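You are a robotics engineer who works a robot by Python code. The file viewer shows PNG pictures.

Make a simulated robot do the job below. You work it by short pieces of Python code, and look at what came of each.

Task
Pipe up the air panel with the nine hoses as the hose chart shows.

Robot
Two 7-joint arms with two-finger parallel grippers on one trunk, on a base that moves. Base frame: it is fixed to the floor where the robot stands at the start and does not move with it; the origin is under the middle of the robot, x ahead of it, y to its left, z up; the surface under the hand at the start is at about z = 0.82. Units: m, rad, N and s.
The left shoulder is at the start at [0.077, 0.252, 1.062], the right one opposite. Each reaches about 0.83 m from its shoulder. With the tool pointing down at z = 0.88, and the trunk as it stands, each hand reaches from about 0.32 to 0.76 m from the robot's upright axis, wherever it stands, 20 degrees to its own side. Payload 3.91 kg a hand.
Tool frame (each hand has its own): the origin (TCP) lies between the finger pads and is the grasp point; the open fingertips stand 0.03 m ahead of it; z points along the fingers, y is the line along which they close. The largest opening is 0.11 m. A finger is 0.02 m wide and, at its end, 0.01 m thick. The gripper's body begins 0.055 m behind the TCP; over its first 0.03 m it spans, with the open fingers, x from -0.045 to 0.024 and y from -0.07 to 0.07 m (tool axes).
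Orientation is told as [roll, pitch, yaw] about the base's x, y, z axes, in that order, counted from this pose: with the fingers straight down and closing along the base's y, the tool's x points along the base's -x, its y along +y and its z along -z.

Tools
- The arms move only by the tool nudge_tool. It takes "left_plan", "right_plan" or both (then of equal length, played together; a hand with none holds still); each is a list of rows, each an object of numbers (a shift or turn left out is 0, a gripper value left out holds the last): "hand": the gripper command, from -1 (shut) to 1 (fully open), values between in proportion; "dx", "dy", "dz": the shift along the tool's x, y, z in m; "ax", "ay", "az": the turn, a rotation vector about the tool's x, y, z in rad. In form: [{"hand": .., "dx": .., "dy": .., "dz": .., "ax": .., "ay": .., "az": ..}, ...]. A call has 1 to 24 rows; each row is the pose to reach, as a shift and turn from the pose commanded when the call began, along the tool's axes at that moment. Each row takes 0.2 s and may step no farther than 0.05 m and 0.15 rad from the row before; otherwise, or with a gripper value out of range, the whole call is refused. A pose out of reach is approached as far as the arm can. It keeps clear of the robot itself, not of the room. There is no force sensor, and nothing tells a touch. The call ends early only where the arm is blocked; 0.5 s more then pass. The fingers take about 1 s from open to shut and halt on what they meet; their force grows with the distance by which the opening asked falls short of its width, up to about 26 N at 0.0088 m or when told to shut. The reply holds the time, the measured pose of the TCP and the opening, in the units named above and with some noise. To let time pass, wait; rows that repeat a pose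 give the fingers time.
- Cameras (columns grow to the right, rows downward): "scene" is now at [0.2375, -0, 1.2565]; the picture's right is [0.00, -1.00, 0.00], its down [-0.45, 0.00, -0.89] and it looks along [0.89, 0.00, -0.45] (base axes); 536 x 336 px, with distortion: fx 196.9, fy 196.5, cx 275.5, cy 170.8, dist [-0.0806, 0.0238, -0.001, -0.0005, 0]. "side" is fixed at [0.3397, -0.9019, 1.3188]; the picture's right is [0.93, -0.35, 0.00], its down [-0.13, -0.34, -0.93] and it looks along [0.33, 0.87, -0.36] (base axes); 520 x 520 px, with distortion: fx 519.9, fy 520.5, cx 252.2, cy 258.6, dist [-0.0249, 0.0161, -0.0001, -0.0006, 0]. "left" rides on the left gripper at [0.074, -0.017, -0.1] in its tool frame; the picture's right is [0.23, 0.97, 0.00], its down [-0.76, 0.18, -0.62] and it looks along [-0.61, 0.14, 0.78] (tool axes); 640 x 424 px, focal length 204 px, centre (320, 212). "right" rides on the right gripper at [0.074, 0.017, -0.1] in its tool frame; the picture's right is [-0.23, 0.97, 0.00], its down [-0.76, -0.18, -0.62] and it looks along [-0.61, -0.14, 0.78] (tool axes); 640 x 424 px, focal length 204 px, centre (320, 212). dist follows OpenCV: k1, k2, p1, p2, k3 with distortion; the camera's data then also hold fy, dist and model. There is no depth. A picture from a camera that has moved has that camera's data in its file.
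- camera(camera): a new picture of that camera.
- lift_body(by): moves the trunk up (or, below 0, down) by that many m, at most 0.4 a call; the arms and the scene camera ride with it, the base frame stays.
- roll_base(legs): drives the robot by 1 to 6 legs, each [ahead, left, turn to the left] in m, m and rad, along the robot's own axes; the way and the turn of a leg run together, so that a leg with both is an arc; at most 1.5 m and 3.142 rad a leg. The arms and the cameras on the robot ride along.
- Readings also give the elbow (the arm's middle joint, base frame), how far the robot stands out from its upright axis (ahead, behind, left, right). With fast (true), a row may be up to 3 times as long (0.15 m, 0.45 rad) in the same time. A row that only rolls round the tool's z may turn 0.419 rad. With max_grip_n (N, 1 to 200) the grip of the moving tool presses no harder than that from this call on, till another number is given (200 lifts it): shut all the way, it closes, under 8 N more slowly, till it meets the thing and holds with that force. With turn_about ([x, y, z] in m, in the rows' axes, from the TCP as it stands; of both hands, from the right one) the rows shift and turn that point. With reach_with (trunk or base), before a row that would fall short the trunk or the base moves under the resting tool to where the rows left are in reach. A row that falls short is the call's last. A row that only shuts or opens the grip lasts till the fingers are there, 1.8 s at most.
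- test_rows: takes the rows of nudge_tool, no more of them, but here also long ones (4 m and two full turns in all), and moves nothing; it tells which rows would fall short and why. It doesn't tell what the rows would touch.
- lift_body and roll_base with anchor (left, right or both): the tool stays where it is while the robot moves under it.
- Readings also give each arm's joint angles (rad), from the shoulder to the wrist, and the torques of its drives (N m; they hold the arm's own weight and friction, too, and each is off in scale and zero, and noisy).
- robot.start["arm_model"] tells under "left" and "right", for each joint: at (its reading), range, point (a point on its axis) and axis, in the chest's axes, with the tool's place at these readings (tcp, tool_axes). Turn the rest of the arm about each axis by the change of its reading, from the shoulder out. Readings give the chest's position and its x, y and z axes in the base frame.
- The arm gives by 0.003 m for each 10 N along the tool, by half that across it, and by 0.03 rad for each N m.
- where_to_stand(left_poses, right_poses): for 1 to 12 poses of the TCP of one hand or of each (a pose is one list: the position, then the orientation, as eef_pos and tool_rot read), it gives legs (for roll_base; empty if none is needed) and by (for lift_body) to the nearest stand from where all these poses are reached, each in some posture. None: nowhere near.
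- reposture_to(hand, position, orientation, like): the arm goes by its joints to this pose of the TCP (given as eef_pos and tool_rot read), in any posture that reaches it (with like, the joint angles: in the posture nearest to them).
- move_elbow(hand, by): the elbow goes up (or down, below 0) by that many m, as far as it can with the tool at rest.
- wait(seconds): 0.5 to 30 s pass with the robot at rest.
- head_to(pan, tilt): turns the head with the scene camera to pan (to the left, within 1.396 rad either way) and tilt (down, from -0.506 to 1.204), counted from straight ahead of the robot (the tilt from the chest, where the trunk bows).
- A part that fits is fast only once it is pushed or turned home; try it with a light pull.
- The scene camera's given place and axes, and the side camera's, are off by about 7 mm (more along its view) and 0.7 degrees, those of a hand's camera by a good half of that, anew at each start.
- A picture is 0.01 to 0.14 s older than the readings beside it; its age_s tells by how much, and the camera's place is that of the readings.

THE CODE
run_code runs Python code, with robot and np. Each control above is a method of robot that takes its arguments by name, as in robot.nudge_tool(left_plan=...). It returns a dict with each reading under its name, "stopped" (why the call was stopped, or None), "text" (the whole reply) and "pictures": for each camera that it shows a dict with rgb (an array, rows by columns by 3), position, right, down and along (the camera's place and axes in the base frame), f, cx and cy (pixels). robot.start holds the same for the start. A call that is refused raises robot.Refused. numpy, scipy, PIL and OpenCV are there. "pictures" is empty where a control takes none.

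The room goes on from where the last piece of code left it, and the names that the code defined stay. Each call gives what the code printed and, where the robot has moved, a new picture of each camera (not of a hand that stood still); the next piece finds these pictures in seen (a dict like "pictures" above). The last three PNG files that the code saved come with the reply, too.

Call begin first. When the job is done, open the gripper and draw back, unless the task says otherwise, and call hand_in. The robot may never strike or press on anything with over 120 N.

Request:
begin()

```text
The code runs in /workdir/runs/start0.
clock: 0.0
left_eef_pos: [0.4223, 0.2605, 1.212]
left_tool_rot: [0.0, 0.0, 0.001]
left_gripper_width: 0.1099
left_joint angles: [0.171, 2.445, 0.976, 1.62, 2.409, -1.815, 0.756]
left_joint torques: [10.23, 5.94, 5.75, -5.77, 0.11, -0.05, 0.1]
left_elbow: [0.1974, 0.4458, 1.3058]
right_eef_pos: [0.3638, -0.0393, 1.2014]
right_tool_rot: [0.0, -0.002, 0.002]
right_gripper_width: 0.11
right_joint angles: [2.686, 0.258, -1.176, 1.621, -0.948, 2.011, -1.527]
right_joint torques: [14.29, 2.0, 5.8, -3.05, -0.14, -0.01, -0.06]
right_elbow: [0.3518, -0.3101, 1.2417]
trunk travel left (down, up): [-0.325, 0.189]
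robot x, y, heading: [-0.0002, 0.0034, -0.003]
stands out: [0.475, 0.311, 0.527, 0.381]
chest position: [0.0595, 0.0003, 1.0725]
chest axes: [[0.8457, 0.0, -0.5337], [0.0, 1.0, 0.0], [0.5337, 0.0, 0.8457]]
head pan, tilt: [0.0, 0.471]
at 0 s; pictures: scene, right, left, side
```

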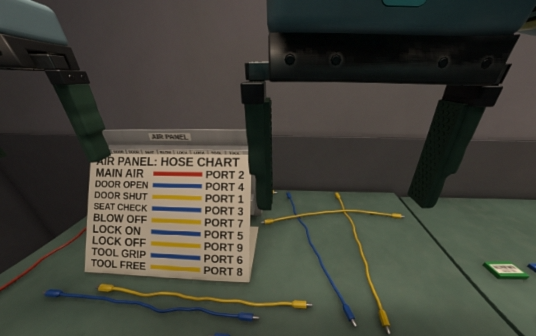

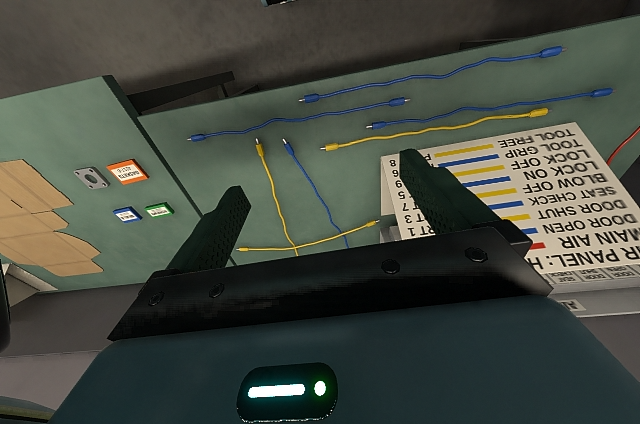

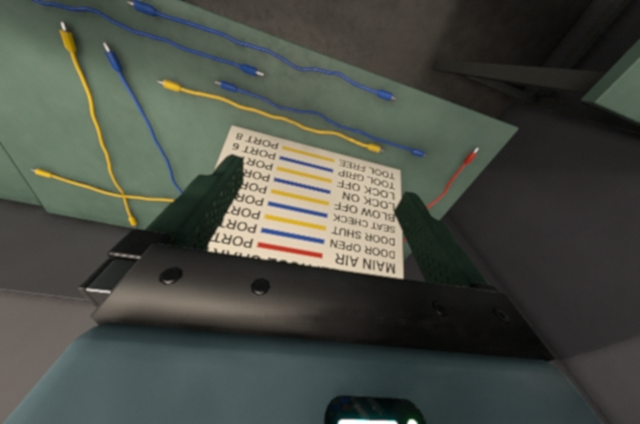

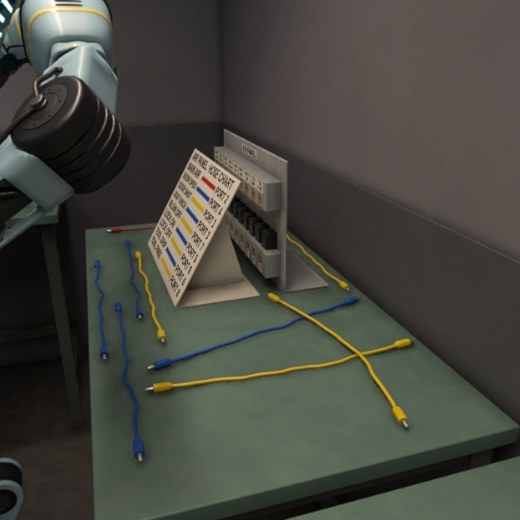

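```python
import cv2, json
from PIL import Image
print(robot.start.keys())
for k,v in robot.start.items():
    if k not in ('pictures','text'): print(k, v)
for k,p in robot.start['pictures'].items():
    print(k, {a:(b if a!='rgb' else b.shape) for a,b in p.items()})
def save(img,name,scale=1,crop=None):
    if isinstance(img,dict): img=img['rgb']
    if crop is not None:
        x0,y0,x1,y1=crop; img=img[max(0,y0):y1,max(0,x0):x1]
    if scale!=1: img=cv2.resize(img,None,fx=scale,fy=scale,interpolation=cv2.INTER_CUBIC)
    Image.fromarray(img).save(name)
P=robot.start['pictures']
save(P['scene'],'a.png',4,(60,110,300,300))
save(P['side'],'b.png',4,(130,110,380,330))
```

```text
dict_keys(['stopped', 'text', 'clock', 'left_eef_pos', 'left_tool_rot', 'left_gripper_width', 'left_joint angles', 'left_joint torques', 'left_elbow', 'right_eef_pos', 'right_tool_rot', 'right_gripper_width', 'right_joint angles', 'right_joint torques', 'right_elbow', 'trunk travel left (down, up)', 'robot x, y, heading', 'stands out', 'chest position', 'chest axes', 'head pan, tilt', 'pictures', 'arm_model'])
stopped None
clock 0.0
left_eef_pos [0.4223, 0.2605, 1.212]
left_tool_rot [0.0, 0.0, 0.001]
left_gripper_width 0.1099
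left_joint angles [0.171, 2.445, 0.976, 1.62, 2.409, -1.815, 0.756]
left_joint torques [10.23, 5.94, 5.75, -5.77, 0.11, -0.05, 0.1]
left_elbow [0.1974, 0.4458, 1.3058]
right_eef_pos [0.3638, -0.0393, 1.2014]
right_tool_rot [0.0, -0.002, 0.002]
right_gripper_width 0.11
right_joint angles [2.686, 0.258, -1.176, 1.621, -0.948, 2.011, -1.527]
right_joint torques [14.29, 2.0, 5.8, -3.05, -0.14, -0.01, -0.06]
right_elbow [0.3518, -0.3101, 1.2417]
trunk travel left (down, up) [-0.325, 0.189]
robot x, y, heading [-0.0002, 0.0034, -0.003]
stands out [0.475, 0.311, 0.527, 0.381]
chest position [0.0595, 0.0003, 1.0725]
chest axes [[0.8457, 0.0, -0.5337], [0.0, 1.0, 0.0], [0.5337, 0.0, 0.8457]]
head pan, tilt [0.0, 0.471]
arm_model {'left': {'at': [0.17052, 2.44503, 0.97494, 1.61897, 2.40855, -1.81427, 0.75625], 'range': [[-1.15192, 2.96706], [-0.40143, 2.56563], [-2.56563, 2.56563], [0.03491, 2.51327], [-2.86234, 2.86234], [-2.00713, 2.00713], [-3.00197, 3.00197]], 'point': [[0.02, 0.182, 0.0], [0.02, 0.252, 0.0], [0.007, 0.3161, 0.0755], [-0.0094, 0.4465, 0.2701], [0.0334, 0.3994, 0.3508], [0.1313, 0.2605, 0.4723], [0.1607, 0.2605, 0.4258]], 'axis': [[0.0, -1.0, 0.0], [0.9855, 0.0, 0.1697], [0.1302, -0.6415, -0.756], [0.8768, 0.4305, -0.2143], [-0.4687, 0.665, -0.5815], [-0.5794, -0.7283, -0.3659], [-0.5341, 0.0002, 0.8454]], 'slides': [False, False, False, False, False, False, False], 'tcp': [0.2328, 0.2604, 0.3117], 'tool_axes': [[-0.8454, -0.0012, -0.5341], [-0.0009, 1.0, -0.0008], [0.5341, -0.0002, -0.8454]]}, 'right': {'at': [2.68606, 0.25918, -1.1767, 1.62089, -0.94754, 2.00992, -1.52664], 'range': [[-1.15192, 2.96706], [-0.40143, 2.56563], [-2.56563, 2.56563], [0.03491, 2.51327], [-2.86234, 2.86234], [-2.00713, 2.00713], [-3.00197, 3.00197]], 'point': [[0.02, -0.182, 0.0],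 [0.02, -0.252, 0.0], [0.0625, -0.2776, 0.0867], [0.1543, -0.3105, 0.3003], [0.141, -0.228, 0.3601], [0.0863, -0.0391, 0.4306], [0.1157, -0.0391, 0.3841]], 'axis': [[0.0, -1.0, 0.0], [0.898, 0.0, -0.44], [0.4253, -0.2562, 0.868], [-0.8725, -0.3712, 0.3179], [-0.2617, 0.9042, 0.3375], [-0.8443, -0.0451, -0.5339], [0.5345, 0.0, -0.8452]], 'slides': [False, False, False, False, False, False, False], 'tcp': [0.1878, -0.0391, 0.27], 'tool_axes': [[-0.8452, -0.001, -0.5345], [-0.0009, 1.0, -0.0005], [0.5345, 0.0, -0.8452]]}}
scene {'position': array([ 0.2375, -0.    ,  1.2565]), 'right': array([ 0., -1.,  0.]), 'down': array([-0.4538,  0.    , -0.8911]), 'along': array([ 0.8911,  0.    , -0.4538]), 'f': 196.9, 'cx': 275.5, 'cy': 170.8, 'fy': 196.5, 'dist': array([-0.0806,  0.0238, -0.001 , -0.0005,  0.    ]), 'model': 'radial', 'age_s': 0.108, 'rgb': (336, 536, 3)}
right {'position': array([ 0.2898, -0.0239,  1.3016]), 'right': array([2.266e-01, 9.740e-01, 2.000e-04]), 'down': array([ 0.7619, -0.1773,  0.623 ]), 'along': array([ 0.6068, -0.141 , -0.7823]), 'f': 203.8, 'cx': 320.0, 'cy': 212.0, 'age_s': 0.126, 'rgb': (424, 640, 3)}
left {'position': array([0.3485, 0.2432, 1.3125]), 'right': array([-0.2275,  0.9738, -0.0015]), 'down': array([0.7614, 0.1788, 0.6231]), 'along': array([ 0.6071,  0.1406, -0.7821]), 'f': 203.8, 'cx': 320.0, 'cy': 212.0, 'age_s': 0.133, 'rgb': (424, 640, 3)}
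side {'position': array([ 0.3397, -0.9019,  1.3188]), 'right': array([ 0.9349, -0.3549,  0.    ]), 'down': array([-0.1283, -0.3379, -0.9324]), 'along': array([ 0.3309,  0.8717, -0.3614]), 'f': 519.9, 'cx': 252.2, 'cy': 258.6, 'fy': 520.5, 'dist': array([-0.0249,  0.0161, -0.0001, -0.0006,  0.    ]), 'model': 'radial', 'age_s': 0.133, 'rgb': (520, 520, 3)}
at 0 s; pictures: a.png, b.png
```

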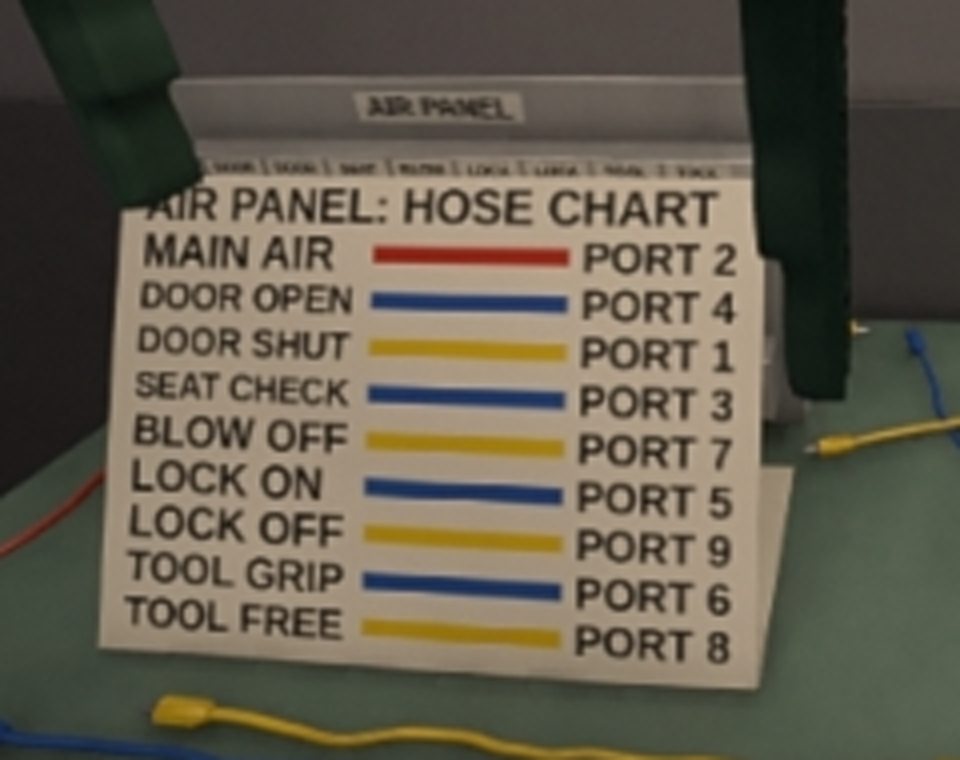

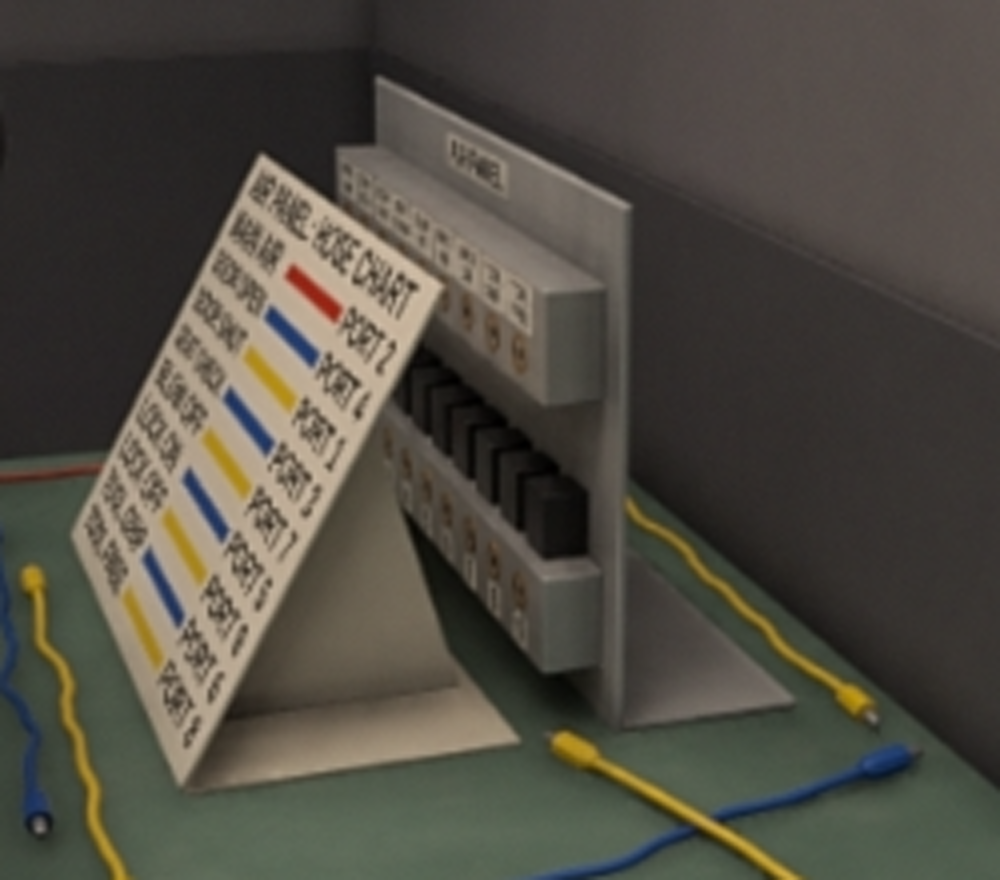

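```python
lib = r'''
import numpy as np, cv2, time
from PIL import Image
from scipy.spatial.transform import Rotation as Rot, Slerp
np.set_printoptions(precision=4, suppress=True, linewidth=160)
R0=np.diag([-1.,1.,-1.])
def rpy2R(r): return Rot.from_euler('xyz',r).as_matrix()@R0
def R2rpy(R): return Rot.from_matrix(R@R0.T).as_euler('xyz')
def unit(v): v=np.array(v,float); return v/np.linalg.norm(v)
def Kd(c):
    K=np.array([[c['f'],0,c['cx']],[0,c.get('fy',c['f']),c['cy']],[0,0,1.]])
    return K,np.array(c.get('dist',np.zeros(5)),float)
def camR(c): return np.array([c['right'],c['down'],c['along']],float).T
def ray(c,uv):
    K,d=Kd(c)
    n=cv2.undistortPointsIter(np.array([[uv]],float),K,d,None,None,(cv2.TERM_CRITERIA_COUNT|cv2.TERM_CRITERIA_EPS,50,1e-9))[0,0]
    return np.array(c['position'],float),unit(camR(c)@np.array([n[0],n[1],1.]))
def proj(c,P):
    P=np.atleast_2d(np.array(P,float)); K,d=Kd(c)
    Q=(P-np.array(c['position']))@camR(c)
    uv=cv2.projectPoints(Q,np.zeros(3),np.zeros(3),K,d)[0][:,0]
    return uv if len(uv)>1 else uv[0]
def onplane(c,uv,p0,n):
    o,d=ray(c,uv); n=np.array(n,float); return o+d*((np.array(p0)-o)@n)/(d@n)
def onz(c,uv,z): return onplane(c,uv,[0,0,z],[0,0,1])
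def tri(*obs):
    A=np.zeros((3,3)); b=np.zeros(3); rs=[ray(c,uv) for c,uv in obs]
    for o,d in rs:
        M=np.eye(3)-np.outer(d,d); A+=M; b+=M@o
    p=np.linalg.solve(A,b)
    return p,np.array([np.linalg.norm(np.cross(p-o,d)) for o,d in rs])
def save(img,name,scale=1,crop=None,grid=0,gain=1.0):
    if isinstance(img,dict): img=img['rgb']
    x0=y0=0
    if crop is not None:
        x0,y0,x1,y1=[int(v) for v in crop]; x0=max(0,x0); y0=max(0,y0); img=img[y0:y1,x0:x1]
    if gain!=1: img=(255*(img/255.)**(1/gain)).astype(np.uint8)
    if scale!=1: img=cv2.resize(img,None,fx=scale,fy=scale,interpolation=cv2.INTER_CUBIC)
    img=np.ascontiguousarray(img).copy()
    if grid:
        H,W=img.shape[:2]
        for x in range((x0//grid+1)*grid,x0+int(W/scale),grid):
            X=int((x-x0+.5)*scale); cv2.line(img,(X,0),(X,8),(255,255,0),1); cv2.putText(img,str(x),(X-12,20),0,0.4,(255,255,0),1)
            for y in range((y0//grid+1)*grid,y0+int(H/scale),grid):
                cv2.circle(img,(X,int((y-y0+.5)*scale)),1,(0,255,255),-1)
        for y in range((y0//grid+1)*grid,y0+int(H/scale),grid):
            Y=int((y-y0+.5)*scale); cv2.line(img,(0,Y),(8,Y),(255,255,0),1); cv2.putText(img,str(y),(10,Y+4),0,0.4,(255,255,0),1)
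    if name: Image.fromarray(img).save(name)
    return img
'''
open('lib0.py','w').write(lib); exec(lib)
S,Sd,L,Rr=P['scene'],P['side'],P['left'],P['right']
def z4(x,y,x0,y0,s=4): return (x0+(x+.5)/s-.5,y0+(y+.5)/s-.5)
for n,a,b in [('chart TR',(752,180),(444,285)),('chart BR',(757,688),(184,790)),('chart BL',(99,647),(72,537)),('chart TL',(122,207),(262,152)),('base back R',(795,466),(519,741)),('panel TL',(170,80),(377,77))]:
    print(n,tri((S,z4(*a,60,110)),(Sd,z4(*b,130,110))))
for n,uv in [('table near R',(95,540)),('table far R',(520,425)),('table near L',(85,229)),('panel foot R',z4(620,727,130,110)),('panel back R',z4(795,703,130,110))]:
    print(n,onz(Sd,uv,0.82))
```

```text
chart TR (array([0.681 , 0.068 , 1.0814]), array([0.0061, 0.0061]))
chart BR (array([0.5273, 0.0633, 0.8276]), array([0.0104, 0.0104]))
chart BL (array([0.5447, 0.4849, 0.8239]), array([0.0108, 0.0108]))
chart TL (array([0.6968, 0.495 , 1.0707]), array([0.0184, 0.0184]))
base back R (array([0.7138, 0.055 , 0.8276]), array([0.0093, 0.0093]))
panel TL (array([0.7926, 0.5191, 1.122 ]), array([0.0095, 0.0095]))
table near R [ 0.3263 -0.4452  0.82  ]
table far R [ 0.9239 -0.4659  0.82  ]
table near L [0.3995 0.7247 0.82  ]
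panel foot R [0.7922 0.0815 0.82  ]
panel back R [0.9018 0.0755 0.82  ]
at 0 s; pictures: none, as the robot has not moved
```

```python
lib1 = r'''
ST={}
def upd(r):
    for k,v in r.items():
        if k not in('pictures',): ST[k]=v
    if r.get('stopped'): print('STOPPED:',r['stopped'])
    return r
def pose(h): return np.array(ST[h+'_eef_pos']),rpy2R(ST[h+'_tool_rot'])
def width(h): return ST[h+'_gripper_width']
def show(h=None):
    for h in ([h] if h else ['left','right']):
        print(h,ST[h+'_eef_pos'],ST[h+'_tool_rot'],'w',width(h),'q',ST[h+'_joint angles'],'elbow',ST[h+'_elbow'])
def cam(n):
    r=robot.camera(camera=n); upd(r); return r['pictures'][n]
def mkrow(p0,Ra,p,R,g=None):
    d=Ra.T@(np.array(p)-p0); a=Rot.from_matrix(Ra.T@R).as_rotvec()
    r=dict(dx=float(d[0]),dy=float(d[1]),dz=float(d[2]),ax=float(a[0]),ay=float(a[1]),az=float(a[2]))
    if g is not None: r['hand']=float(g)
    return r
def interp(p0,Ra,p,R,n):
    rv=Rot.from_matrix(Ra.T@R).as_rotvec()
    return [(p0+(np.array(p)-p0)*t,Ra@Rot.from_rotvec(rv*t).as_matrix()) for t in np.arange(1,n+1)/n]
def nsteps(p0,Ra,p,R,v,w):
    return max(1,int(np.ceil(max(np.linalg.norm(np.array(p)-p0)/v,Rot.from_matrix(Ra.T@R).magnitude()/w))))
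def path(h,wps,v=0.035,w=0.12):
    p0,Ra=pose(h); out=[]
    for p,R in wps:
        if p is None: p=p0
        if R is None: R=Ra
        p=np.array(p,float)
        out+=interp(p0,Ra,p,R,nsteps(p0,Ra,p,R,v,w)); p0,Ra=p,R
    return out
def play(plans,g=None,**kw):
    n=max(len(x) for x in plans.values())
    plans={h:x+[x[-1]]*(n-len(x)) for h,x in plans.items()}
    for i in range(0,n,24):
        a={}
        for h,x in plans.items():
            p0,Ra=pose(h); a[h+'_plan']=[mkrow(p0,Ra,p,R,(g.get(h) if isinstance(g,dict) else g)) for p,R in x[i:i+24]]
        r=upd(robot.nudge_tool(**a,**kw))
        bad=False
        for h,x in plans.items():
            p,R=x[min(n,i+24)-1]; p0,Ra=pose(h)
            e=np.linalg.norm(p-p0); ea=Rot.from_matrix(Ra.T@R).magnitude()
            if e>0.006 or ea>0.04: print('OFF',h,p-p0,ea); bad=True
        if r['stopped'] or bad:
            print(r['text'][:400]); return False
    return True
def go(h,p=None,R=None,g=None,v=0.035,w=0.12,**kw): return play({h:path(h,[(p,R)],v,w)},g,**kw)
def gos(h,wps,g=None,v=0.035,w=0.12,**kw): return play({h:path(h,wps,v,w)},g,**kw)
def rel(h,d,**kw): return go(h,pose(h)[0]+np.array(d),None,**kw)
def gcmd(wd): return float(np.clip(wd/0.11*2-1,-1,1))
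def grip(h,wd,**kw):
    r=upd(robot.nudge_tool(**{h+'_plan':[{'hand':gcmd(wd)}]},**kw)); return width(h)
def test(h,wps):
    p0,Ra=pose(h); r=robot.test_rows(**{h+'_plan':[mkrow(p0,Ra,p,R) for p,R in wps]}); return r['text']
def head(p,t): return upd(robot.head_to(pan=p,tilt=t))
'''
open('lib1.py','w').write(lib1); exec(lib1)
upd(robot.start)
r=head(-1.0,0.6); print(r['text']); a=cam('scene')
head(1.2,0.6); b=cam('scene')
head(0,1.1); c=cam('scene')
save(a,'a.png',2,gain=1.3); save(b,'b.png',2,gain=1.3); save(c,'c.png',2,gain=1.3)
look0=(a,b,c)
```

```text
clock: 1.2
left_eef_pos: [0.4223, 0.2605, 1.212]
left_tool_rot: [0.0, 0.0, 0.001]
left_gripper_width: 0.1099
left_joint angles: [0.171, 2.445, 0.976, 1.62, 2.409, -1.815, 0.756]
left_joint torques: [10.21, 5.8, 5.6, -5.51, 0.09, -0.05, 0.05]
left_elbow: [0.1974, 0.4458, 1.3058]
right_eef_pos: [0.3638, -0.0393, 1.2013]
right_tool_rot: [0.0, -0.002, 0.002]
right_gripper_width: 0.11
right_joint angles: [2.686, 0.258, -1.176, 1.621, -0.948, 2.011, -1.527]
right_joint torques: [14.57, 2.14, 6.21, -3.21, -0.19, 0.0, -0.11]
right_elbow: [0.3518, -0.3101, 1.2417]
trunk travel left (down, up): [-0.325, 0.189]
robot x, y, heading: [-0.0002, 0.0034, -0.003]
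stands out: [0.475, 0.311, 0.527, 0.381]
chest position: [0.0595, 0.0003, 1.0725]
chest axes: [[0.8457, 0.0, -0.5337], [0.0, 1.0, 0.0], [0.5337, 0.0, 0.8457]]
head pan, tilt: [-0.351, 0.517]
cut short: leg 1
at 3 s; pictures: scene, side, a.png, b.png, c.png
```

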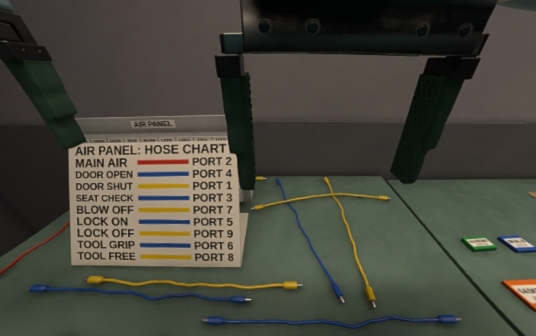

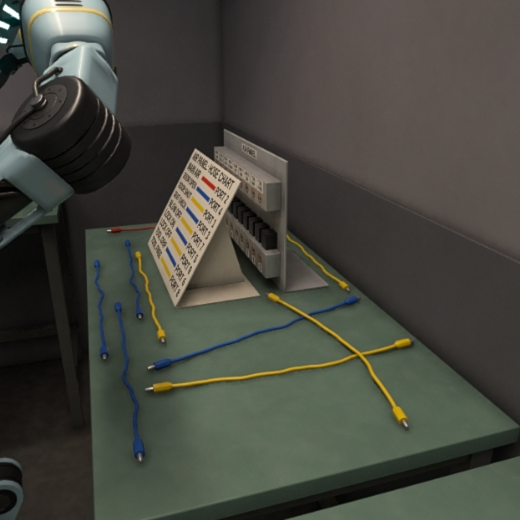

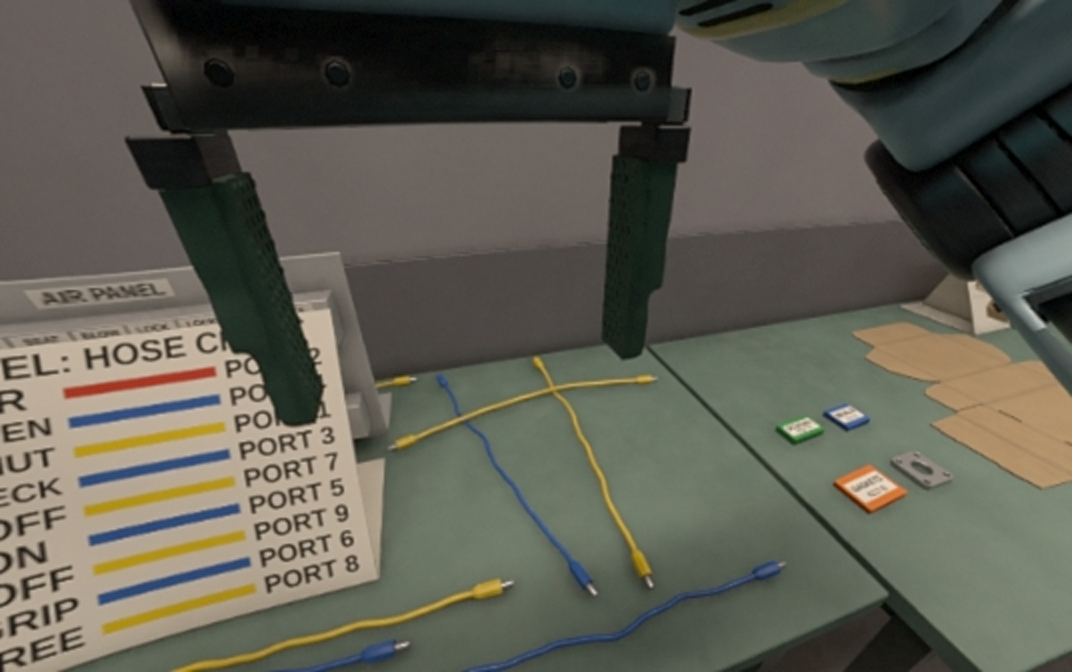

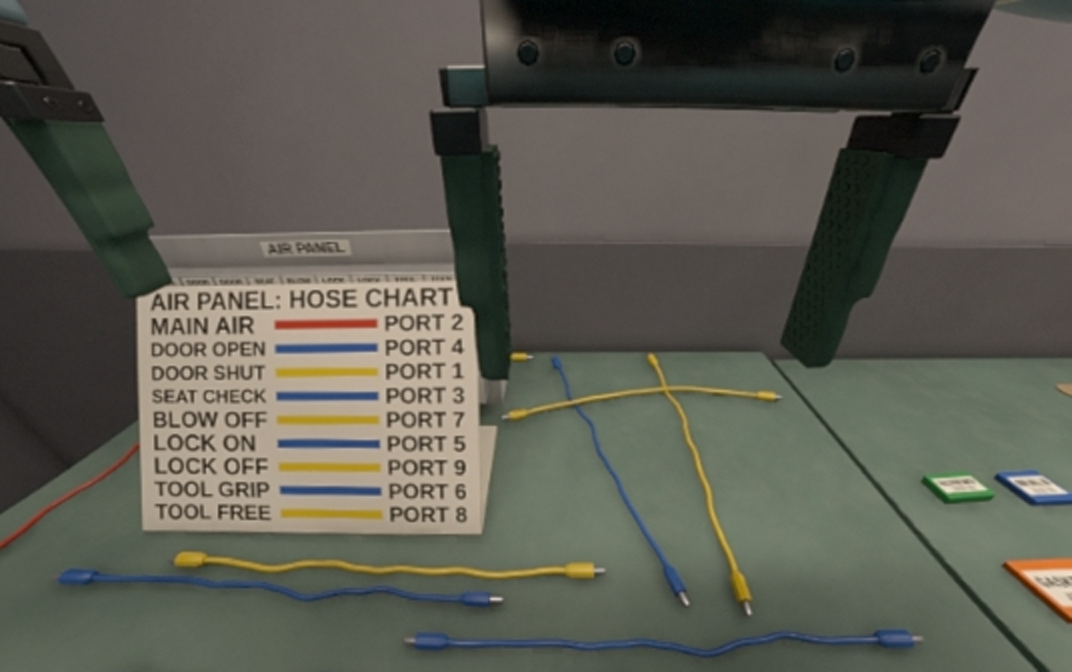

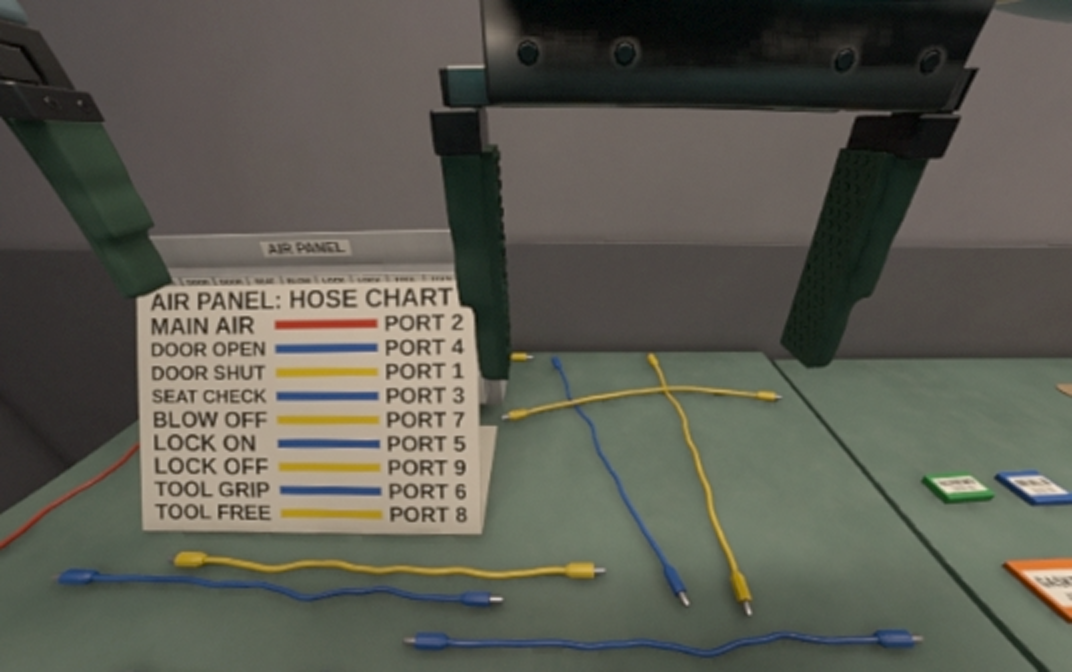

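```python
print(test('right',[([0.48,-0.30,1.15],R0)]))
print(test('left',[([0.42,0.55,1.2],R0)]))
print(go('right',[0.48,-0.30,1.15],R0)); print(go('left',[0.42,0.55,1.2],R0)); show()
r=head(-1.0,0.6); print(ST['head pan, tilt']); a=cam('scene')
head(1.0,0.6); print(ST['head pan, tilt']);b=cam('scene')
head(0.1,0.9); print(ST['head pan, tilt']);c=cam('scene')
save(a,'a.png',2,gain=1.3); save(b,'b.png',2,gain=1.3); save(c,'c.png',2,gain=1.3)
look0=(a,b,c)
```

```text
every row is in reach
every row is in reach
True
True
left [0.4191, 0.5508, 1.2006] [-0.003, 0.0, 0.0] w 0.1099 q [0.398, 2.234, 0.387, 1.21, 2.159, -1.925, -0.063] elbow [0.1387, 0.5085, 1.2687]
right [0.4796, -0.3016, 1.1523] [0.0, -0.002, 0.002] w 0.11 q [2.723, 0.857, -1.546, 1.585, -1.148, 2.019, -2.311] elbow [0.2779, -0.4821, 1.1951]
[-1.0, 0.602]
[1.0, 0.6]
[0.098, 0.901]
at 14 s; pictures: scene, right, left, side, a.png, b.png, c.png
```

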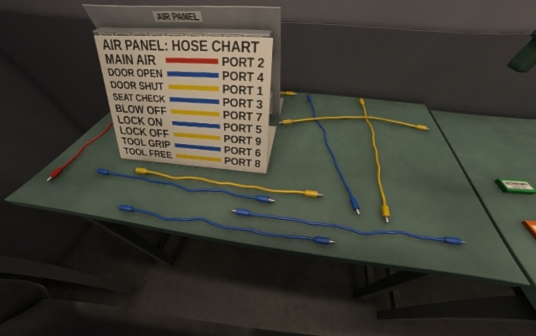

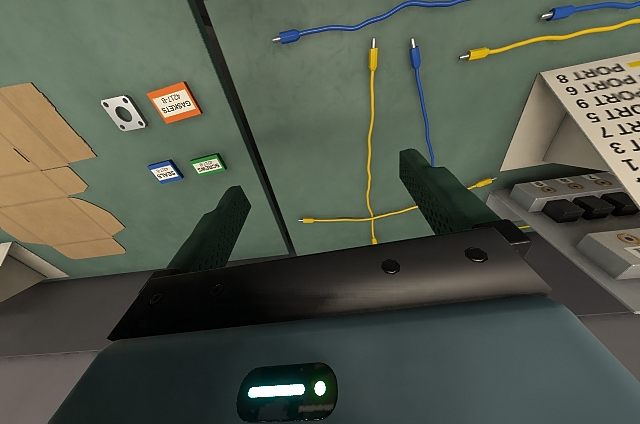

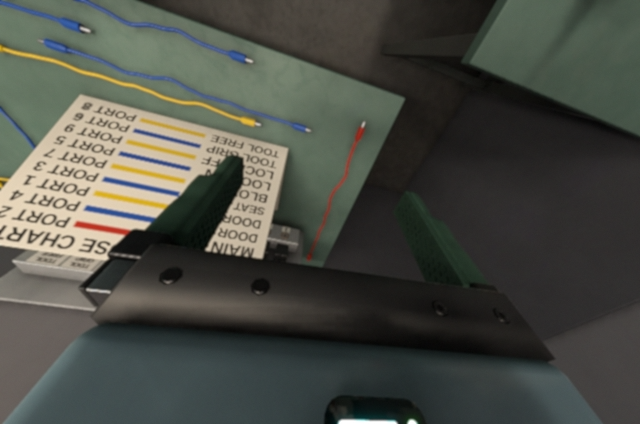

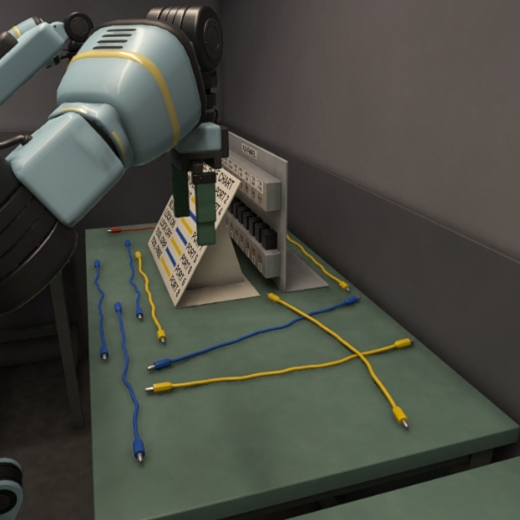

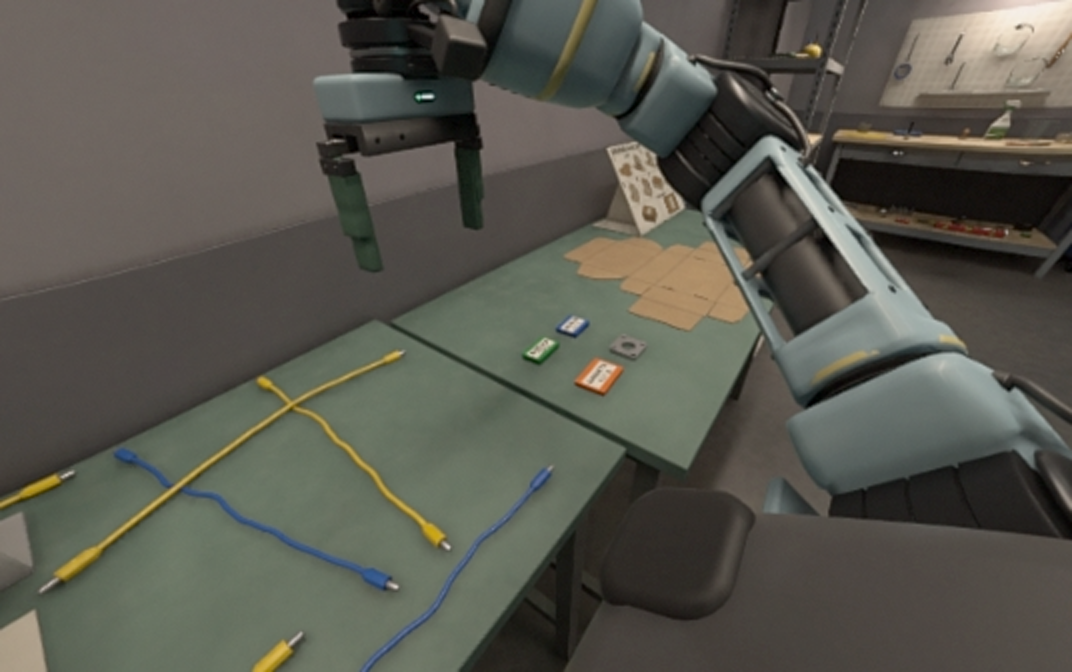

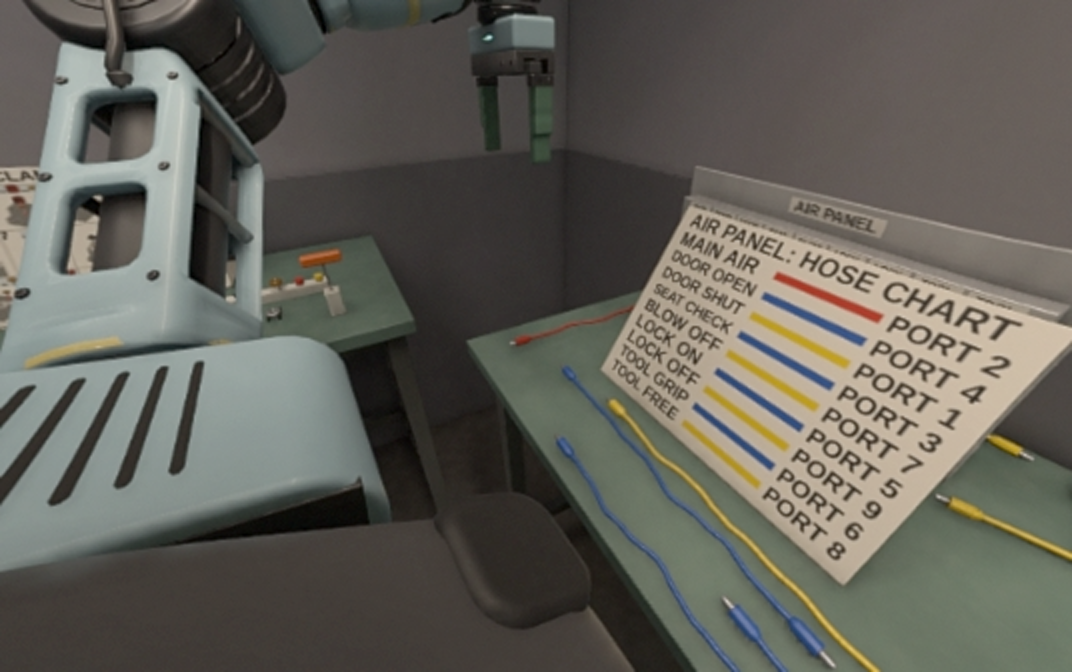

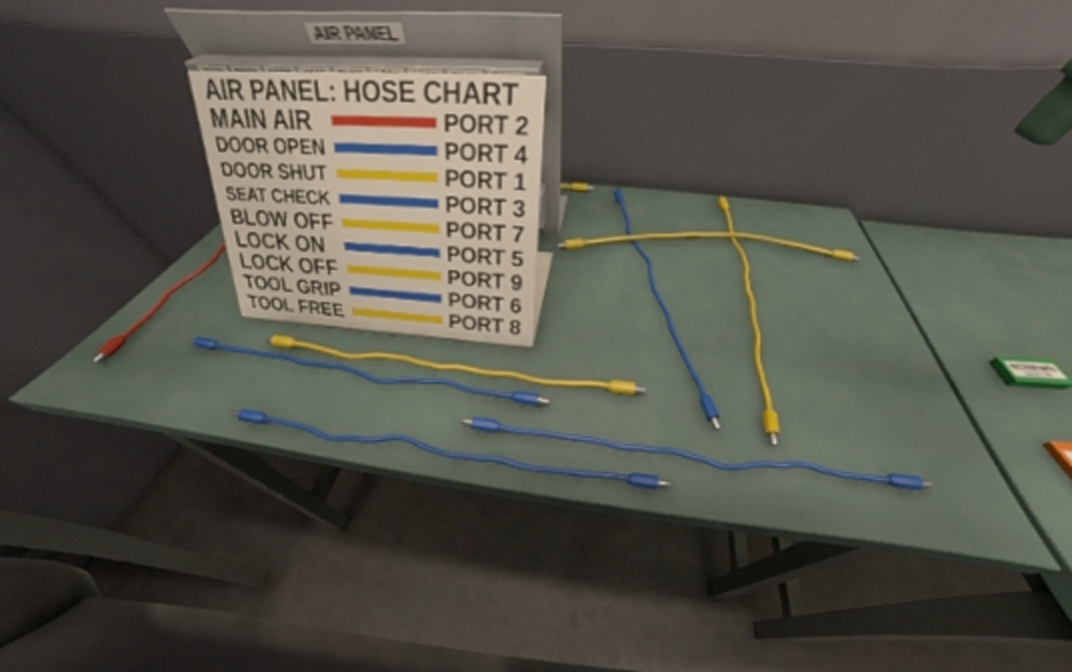

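```python
def topdown(c,z=0.825,xr=(0.25,1.05),yr=(-0.7,0.85),res=0.0015,name=None,step=0.1,gain=1.3):
    xs=np.arange(xr[1],xr[0],-res); ys=np.arange(yr[1],yr[0],-res)
    X,Y=np.meshgrid(xs,ys,indexing='ij'); Pw=np.stack([X,Y,np.full_like(X,z)],-1).reshape(-1,3)
    uv=proj(c,Pw).astype(np.float32)
    Q=(Pw-c['position'])@camR(c); bad=(Q[:,2]<0.01)|(np.hypot(Q[:,0],Q[:,1])/np.maximum(Q[:,2],1e-3)>2.0)
    uv[bad]=-10; uv=uv.reshape(len(xs),len(ys),2)
    im=cv2.remap(c['rgb'],uv[...,0],uv[...,1],cv2.INTER_CUBIC)
    im=(255*(im/255.)**(1/gain)).astype(np.uint8)
    for x in np.arange(np.ceil(xr[0]/step)*step,xr[1],step):
        i=int(round((xr[1]-x)/res)); cv2.putText(im,'%.2f'%x,(0,i+4),0,0.4,(255,255,255),1)
        for y in np.arange(np.ceil(yr[0]/step)*step,yr[1],step):
            j=int(round((yr[1]-y)/res)); cv2.drawMarker(im,(j,i),(0,255,255),0,5,1)
    for y in np.arange(np.ceil(yr[0]/step)*step,yr[1],step):
        j=int(round((yr[1]-y)/res)); cv2.putText(im,'%.2f'%y,(j-15,12),0,0.4,(255,255,255),1)
    if name: Image.fromarray(im).save(name)
    return im
topdown(look0[2],name='a.png');
topdown(P['side'],name='b.png');
def lookR(h,campos,target,up=(0,0,1)):
    # tool pose such that the hand camera at campos looks at target; picture's "down" is up in the room (camera under the hand) unless up is given reversed
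    s=1 if h=='left' else -1
    al=unit(np.array(target)-np.array(campos)); dn=np.array(up,float); dn=unit(dn-al*(dn@al)); rt=np.cross(dn,al)
    Rc=np.array([rt,dn,al]).T
    R=Rc@CAMT[h][1].T
    return np.array(campos)-R@CAMT[h][0],R
CAMT={}
for h in('left','right'):
    c=P[h]; p=np.array(robot.start[h+'_eef_pos']); R=rpy2R(robot.start[h+'_tool_rot'])
    CAMT[h]=(R.T@(c['position']-p),Rot.from_matrix(R.T@camR(c)).as_matrix())
print(CAMT)
```

```text
{'left': (array([ 0.0738, -0.0172, -0.1005]), array([[ 0.2265, -0.7616, -0.6072],
       [ 0.974 ,  0.1781,  0.14  ],
       [ 0.0015, -0.6231,  0.7821]])), 'right': (array([ 0.0738,  0.0155, -0.1003]), array([[-0.2285, -0.7628, -0.6049],
       [ 0.9735, -0.1789, -0.1422],
       [ 0.0003, -0.6214,  0.7835]]))}
at 14 s; pictures: a.png, b.png
```

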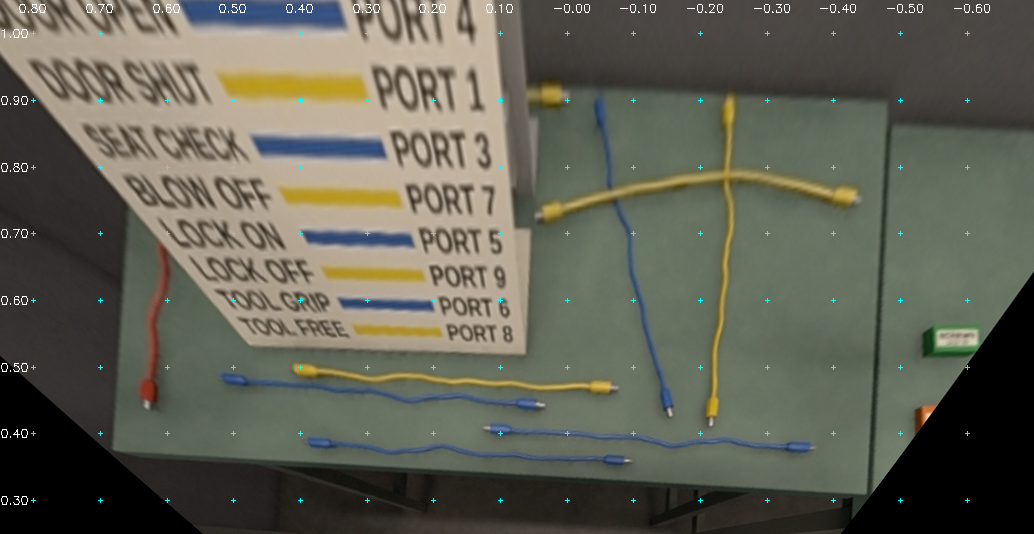

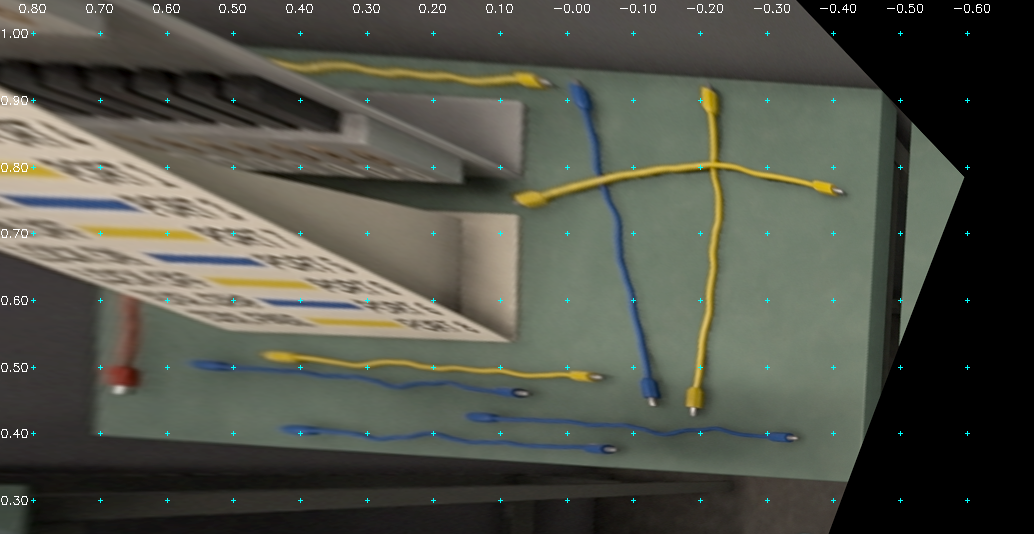

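```python
def RZ(z,xh):
    z=unit(z); x=np.array(xh,float); x=unit(x-z*(x@z)); return np.array([x,np.cross(z,x),z]).T
VIEWS=[]
def snap(h,tag=''):
    c=cam(h); c=dict(c); c['h']=h; c['tag']=tag
    if h in('left','right'): c['tp'],c['tR']=pose(h)
    c['base']=list(ST['robot x, y, heading']); VIEWS.append(c); return c
t0=time.time()
R1=RZ([0.25,0.75,-0.6],[0,0,-1])
print(test('right',[([0.6,-0.15,1.02],R1)]))
print(go('right',[0.6,-0.15,1.02],R1)); show('right')
v1=snap('right'); save(v1['rgb'][::-1,::-1],'a.png',2,gain=1.3)
print(time.time()-t0, ST['clock'])
```

```text
right hand would fall short: row 1 (row 1: joint 7 at its end (1 is at the shoulder); short by 0.081 m and 0.524 rad; another posture of the arm reaches the last pose; with reach_with the robot looks for a place from which the rows are in reach)
OFF right [ 0.041   0.0486 -0.0438] 0.5092492462840236
clock: 16.0
left_eef_pos: [0.4199, 0.5484, 1.2015]
left_tool_rot: [-0.001, 0.0, 0.002]
left_gripper_width: 0.1099
left_joint angles: [0.405, 2.243, 0.365, 1.216, 2.171, -1.913, -0.066]
left_joint torques: [7.91, 13.82, 5.83, -3.87, 0.04, 0.04, 0.12]
left_elbow: [0.1385, 0.5066, 1.2739]
right_eef_pos: [0.559, -0.1986, 1.0638]
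right_tool_rot: [0.166, -0.614, 0.742]
right_gripper_width: 0.11
right_jo
False
right [0.559, -0.1986, 1.0638] [0.166, -0.614, 0.742] w 0.11 q [2.053, 0.857, -0.984, 1.77, -1.449, 1.463, -3.011] elbow [0.316, -0.4871, 1.0597]
2.1862716674804688 16.0
at 16 s; pictures: scene, right, side, a.png
```

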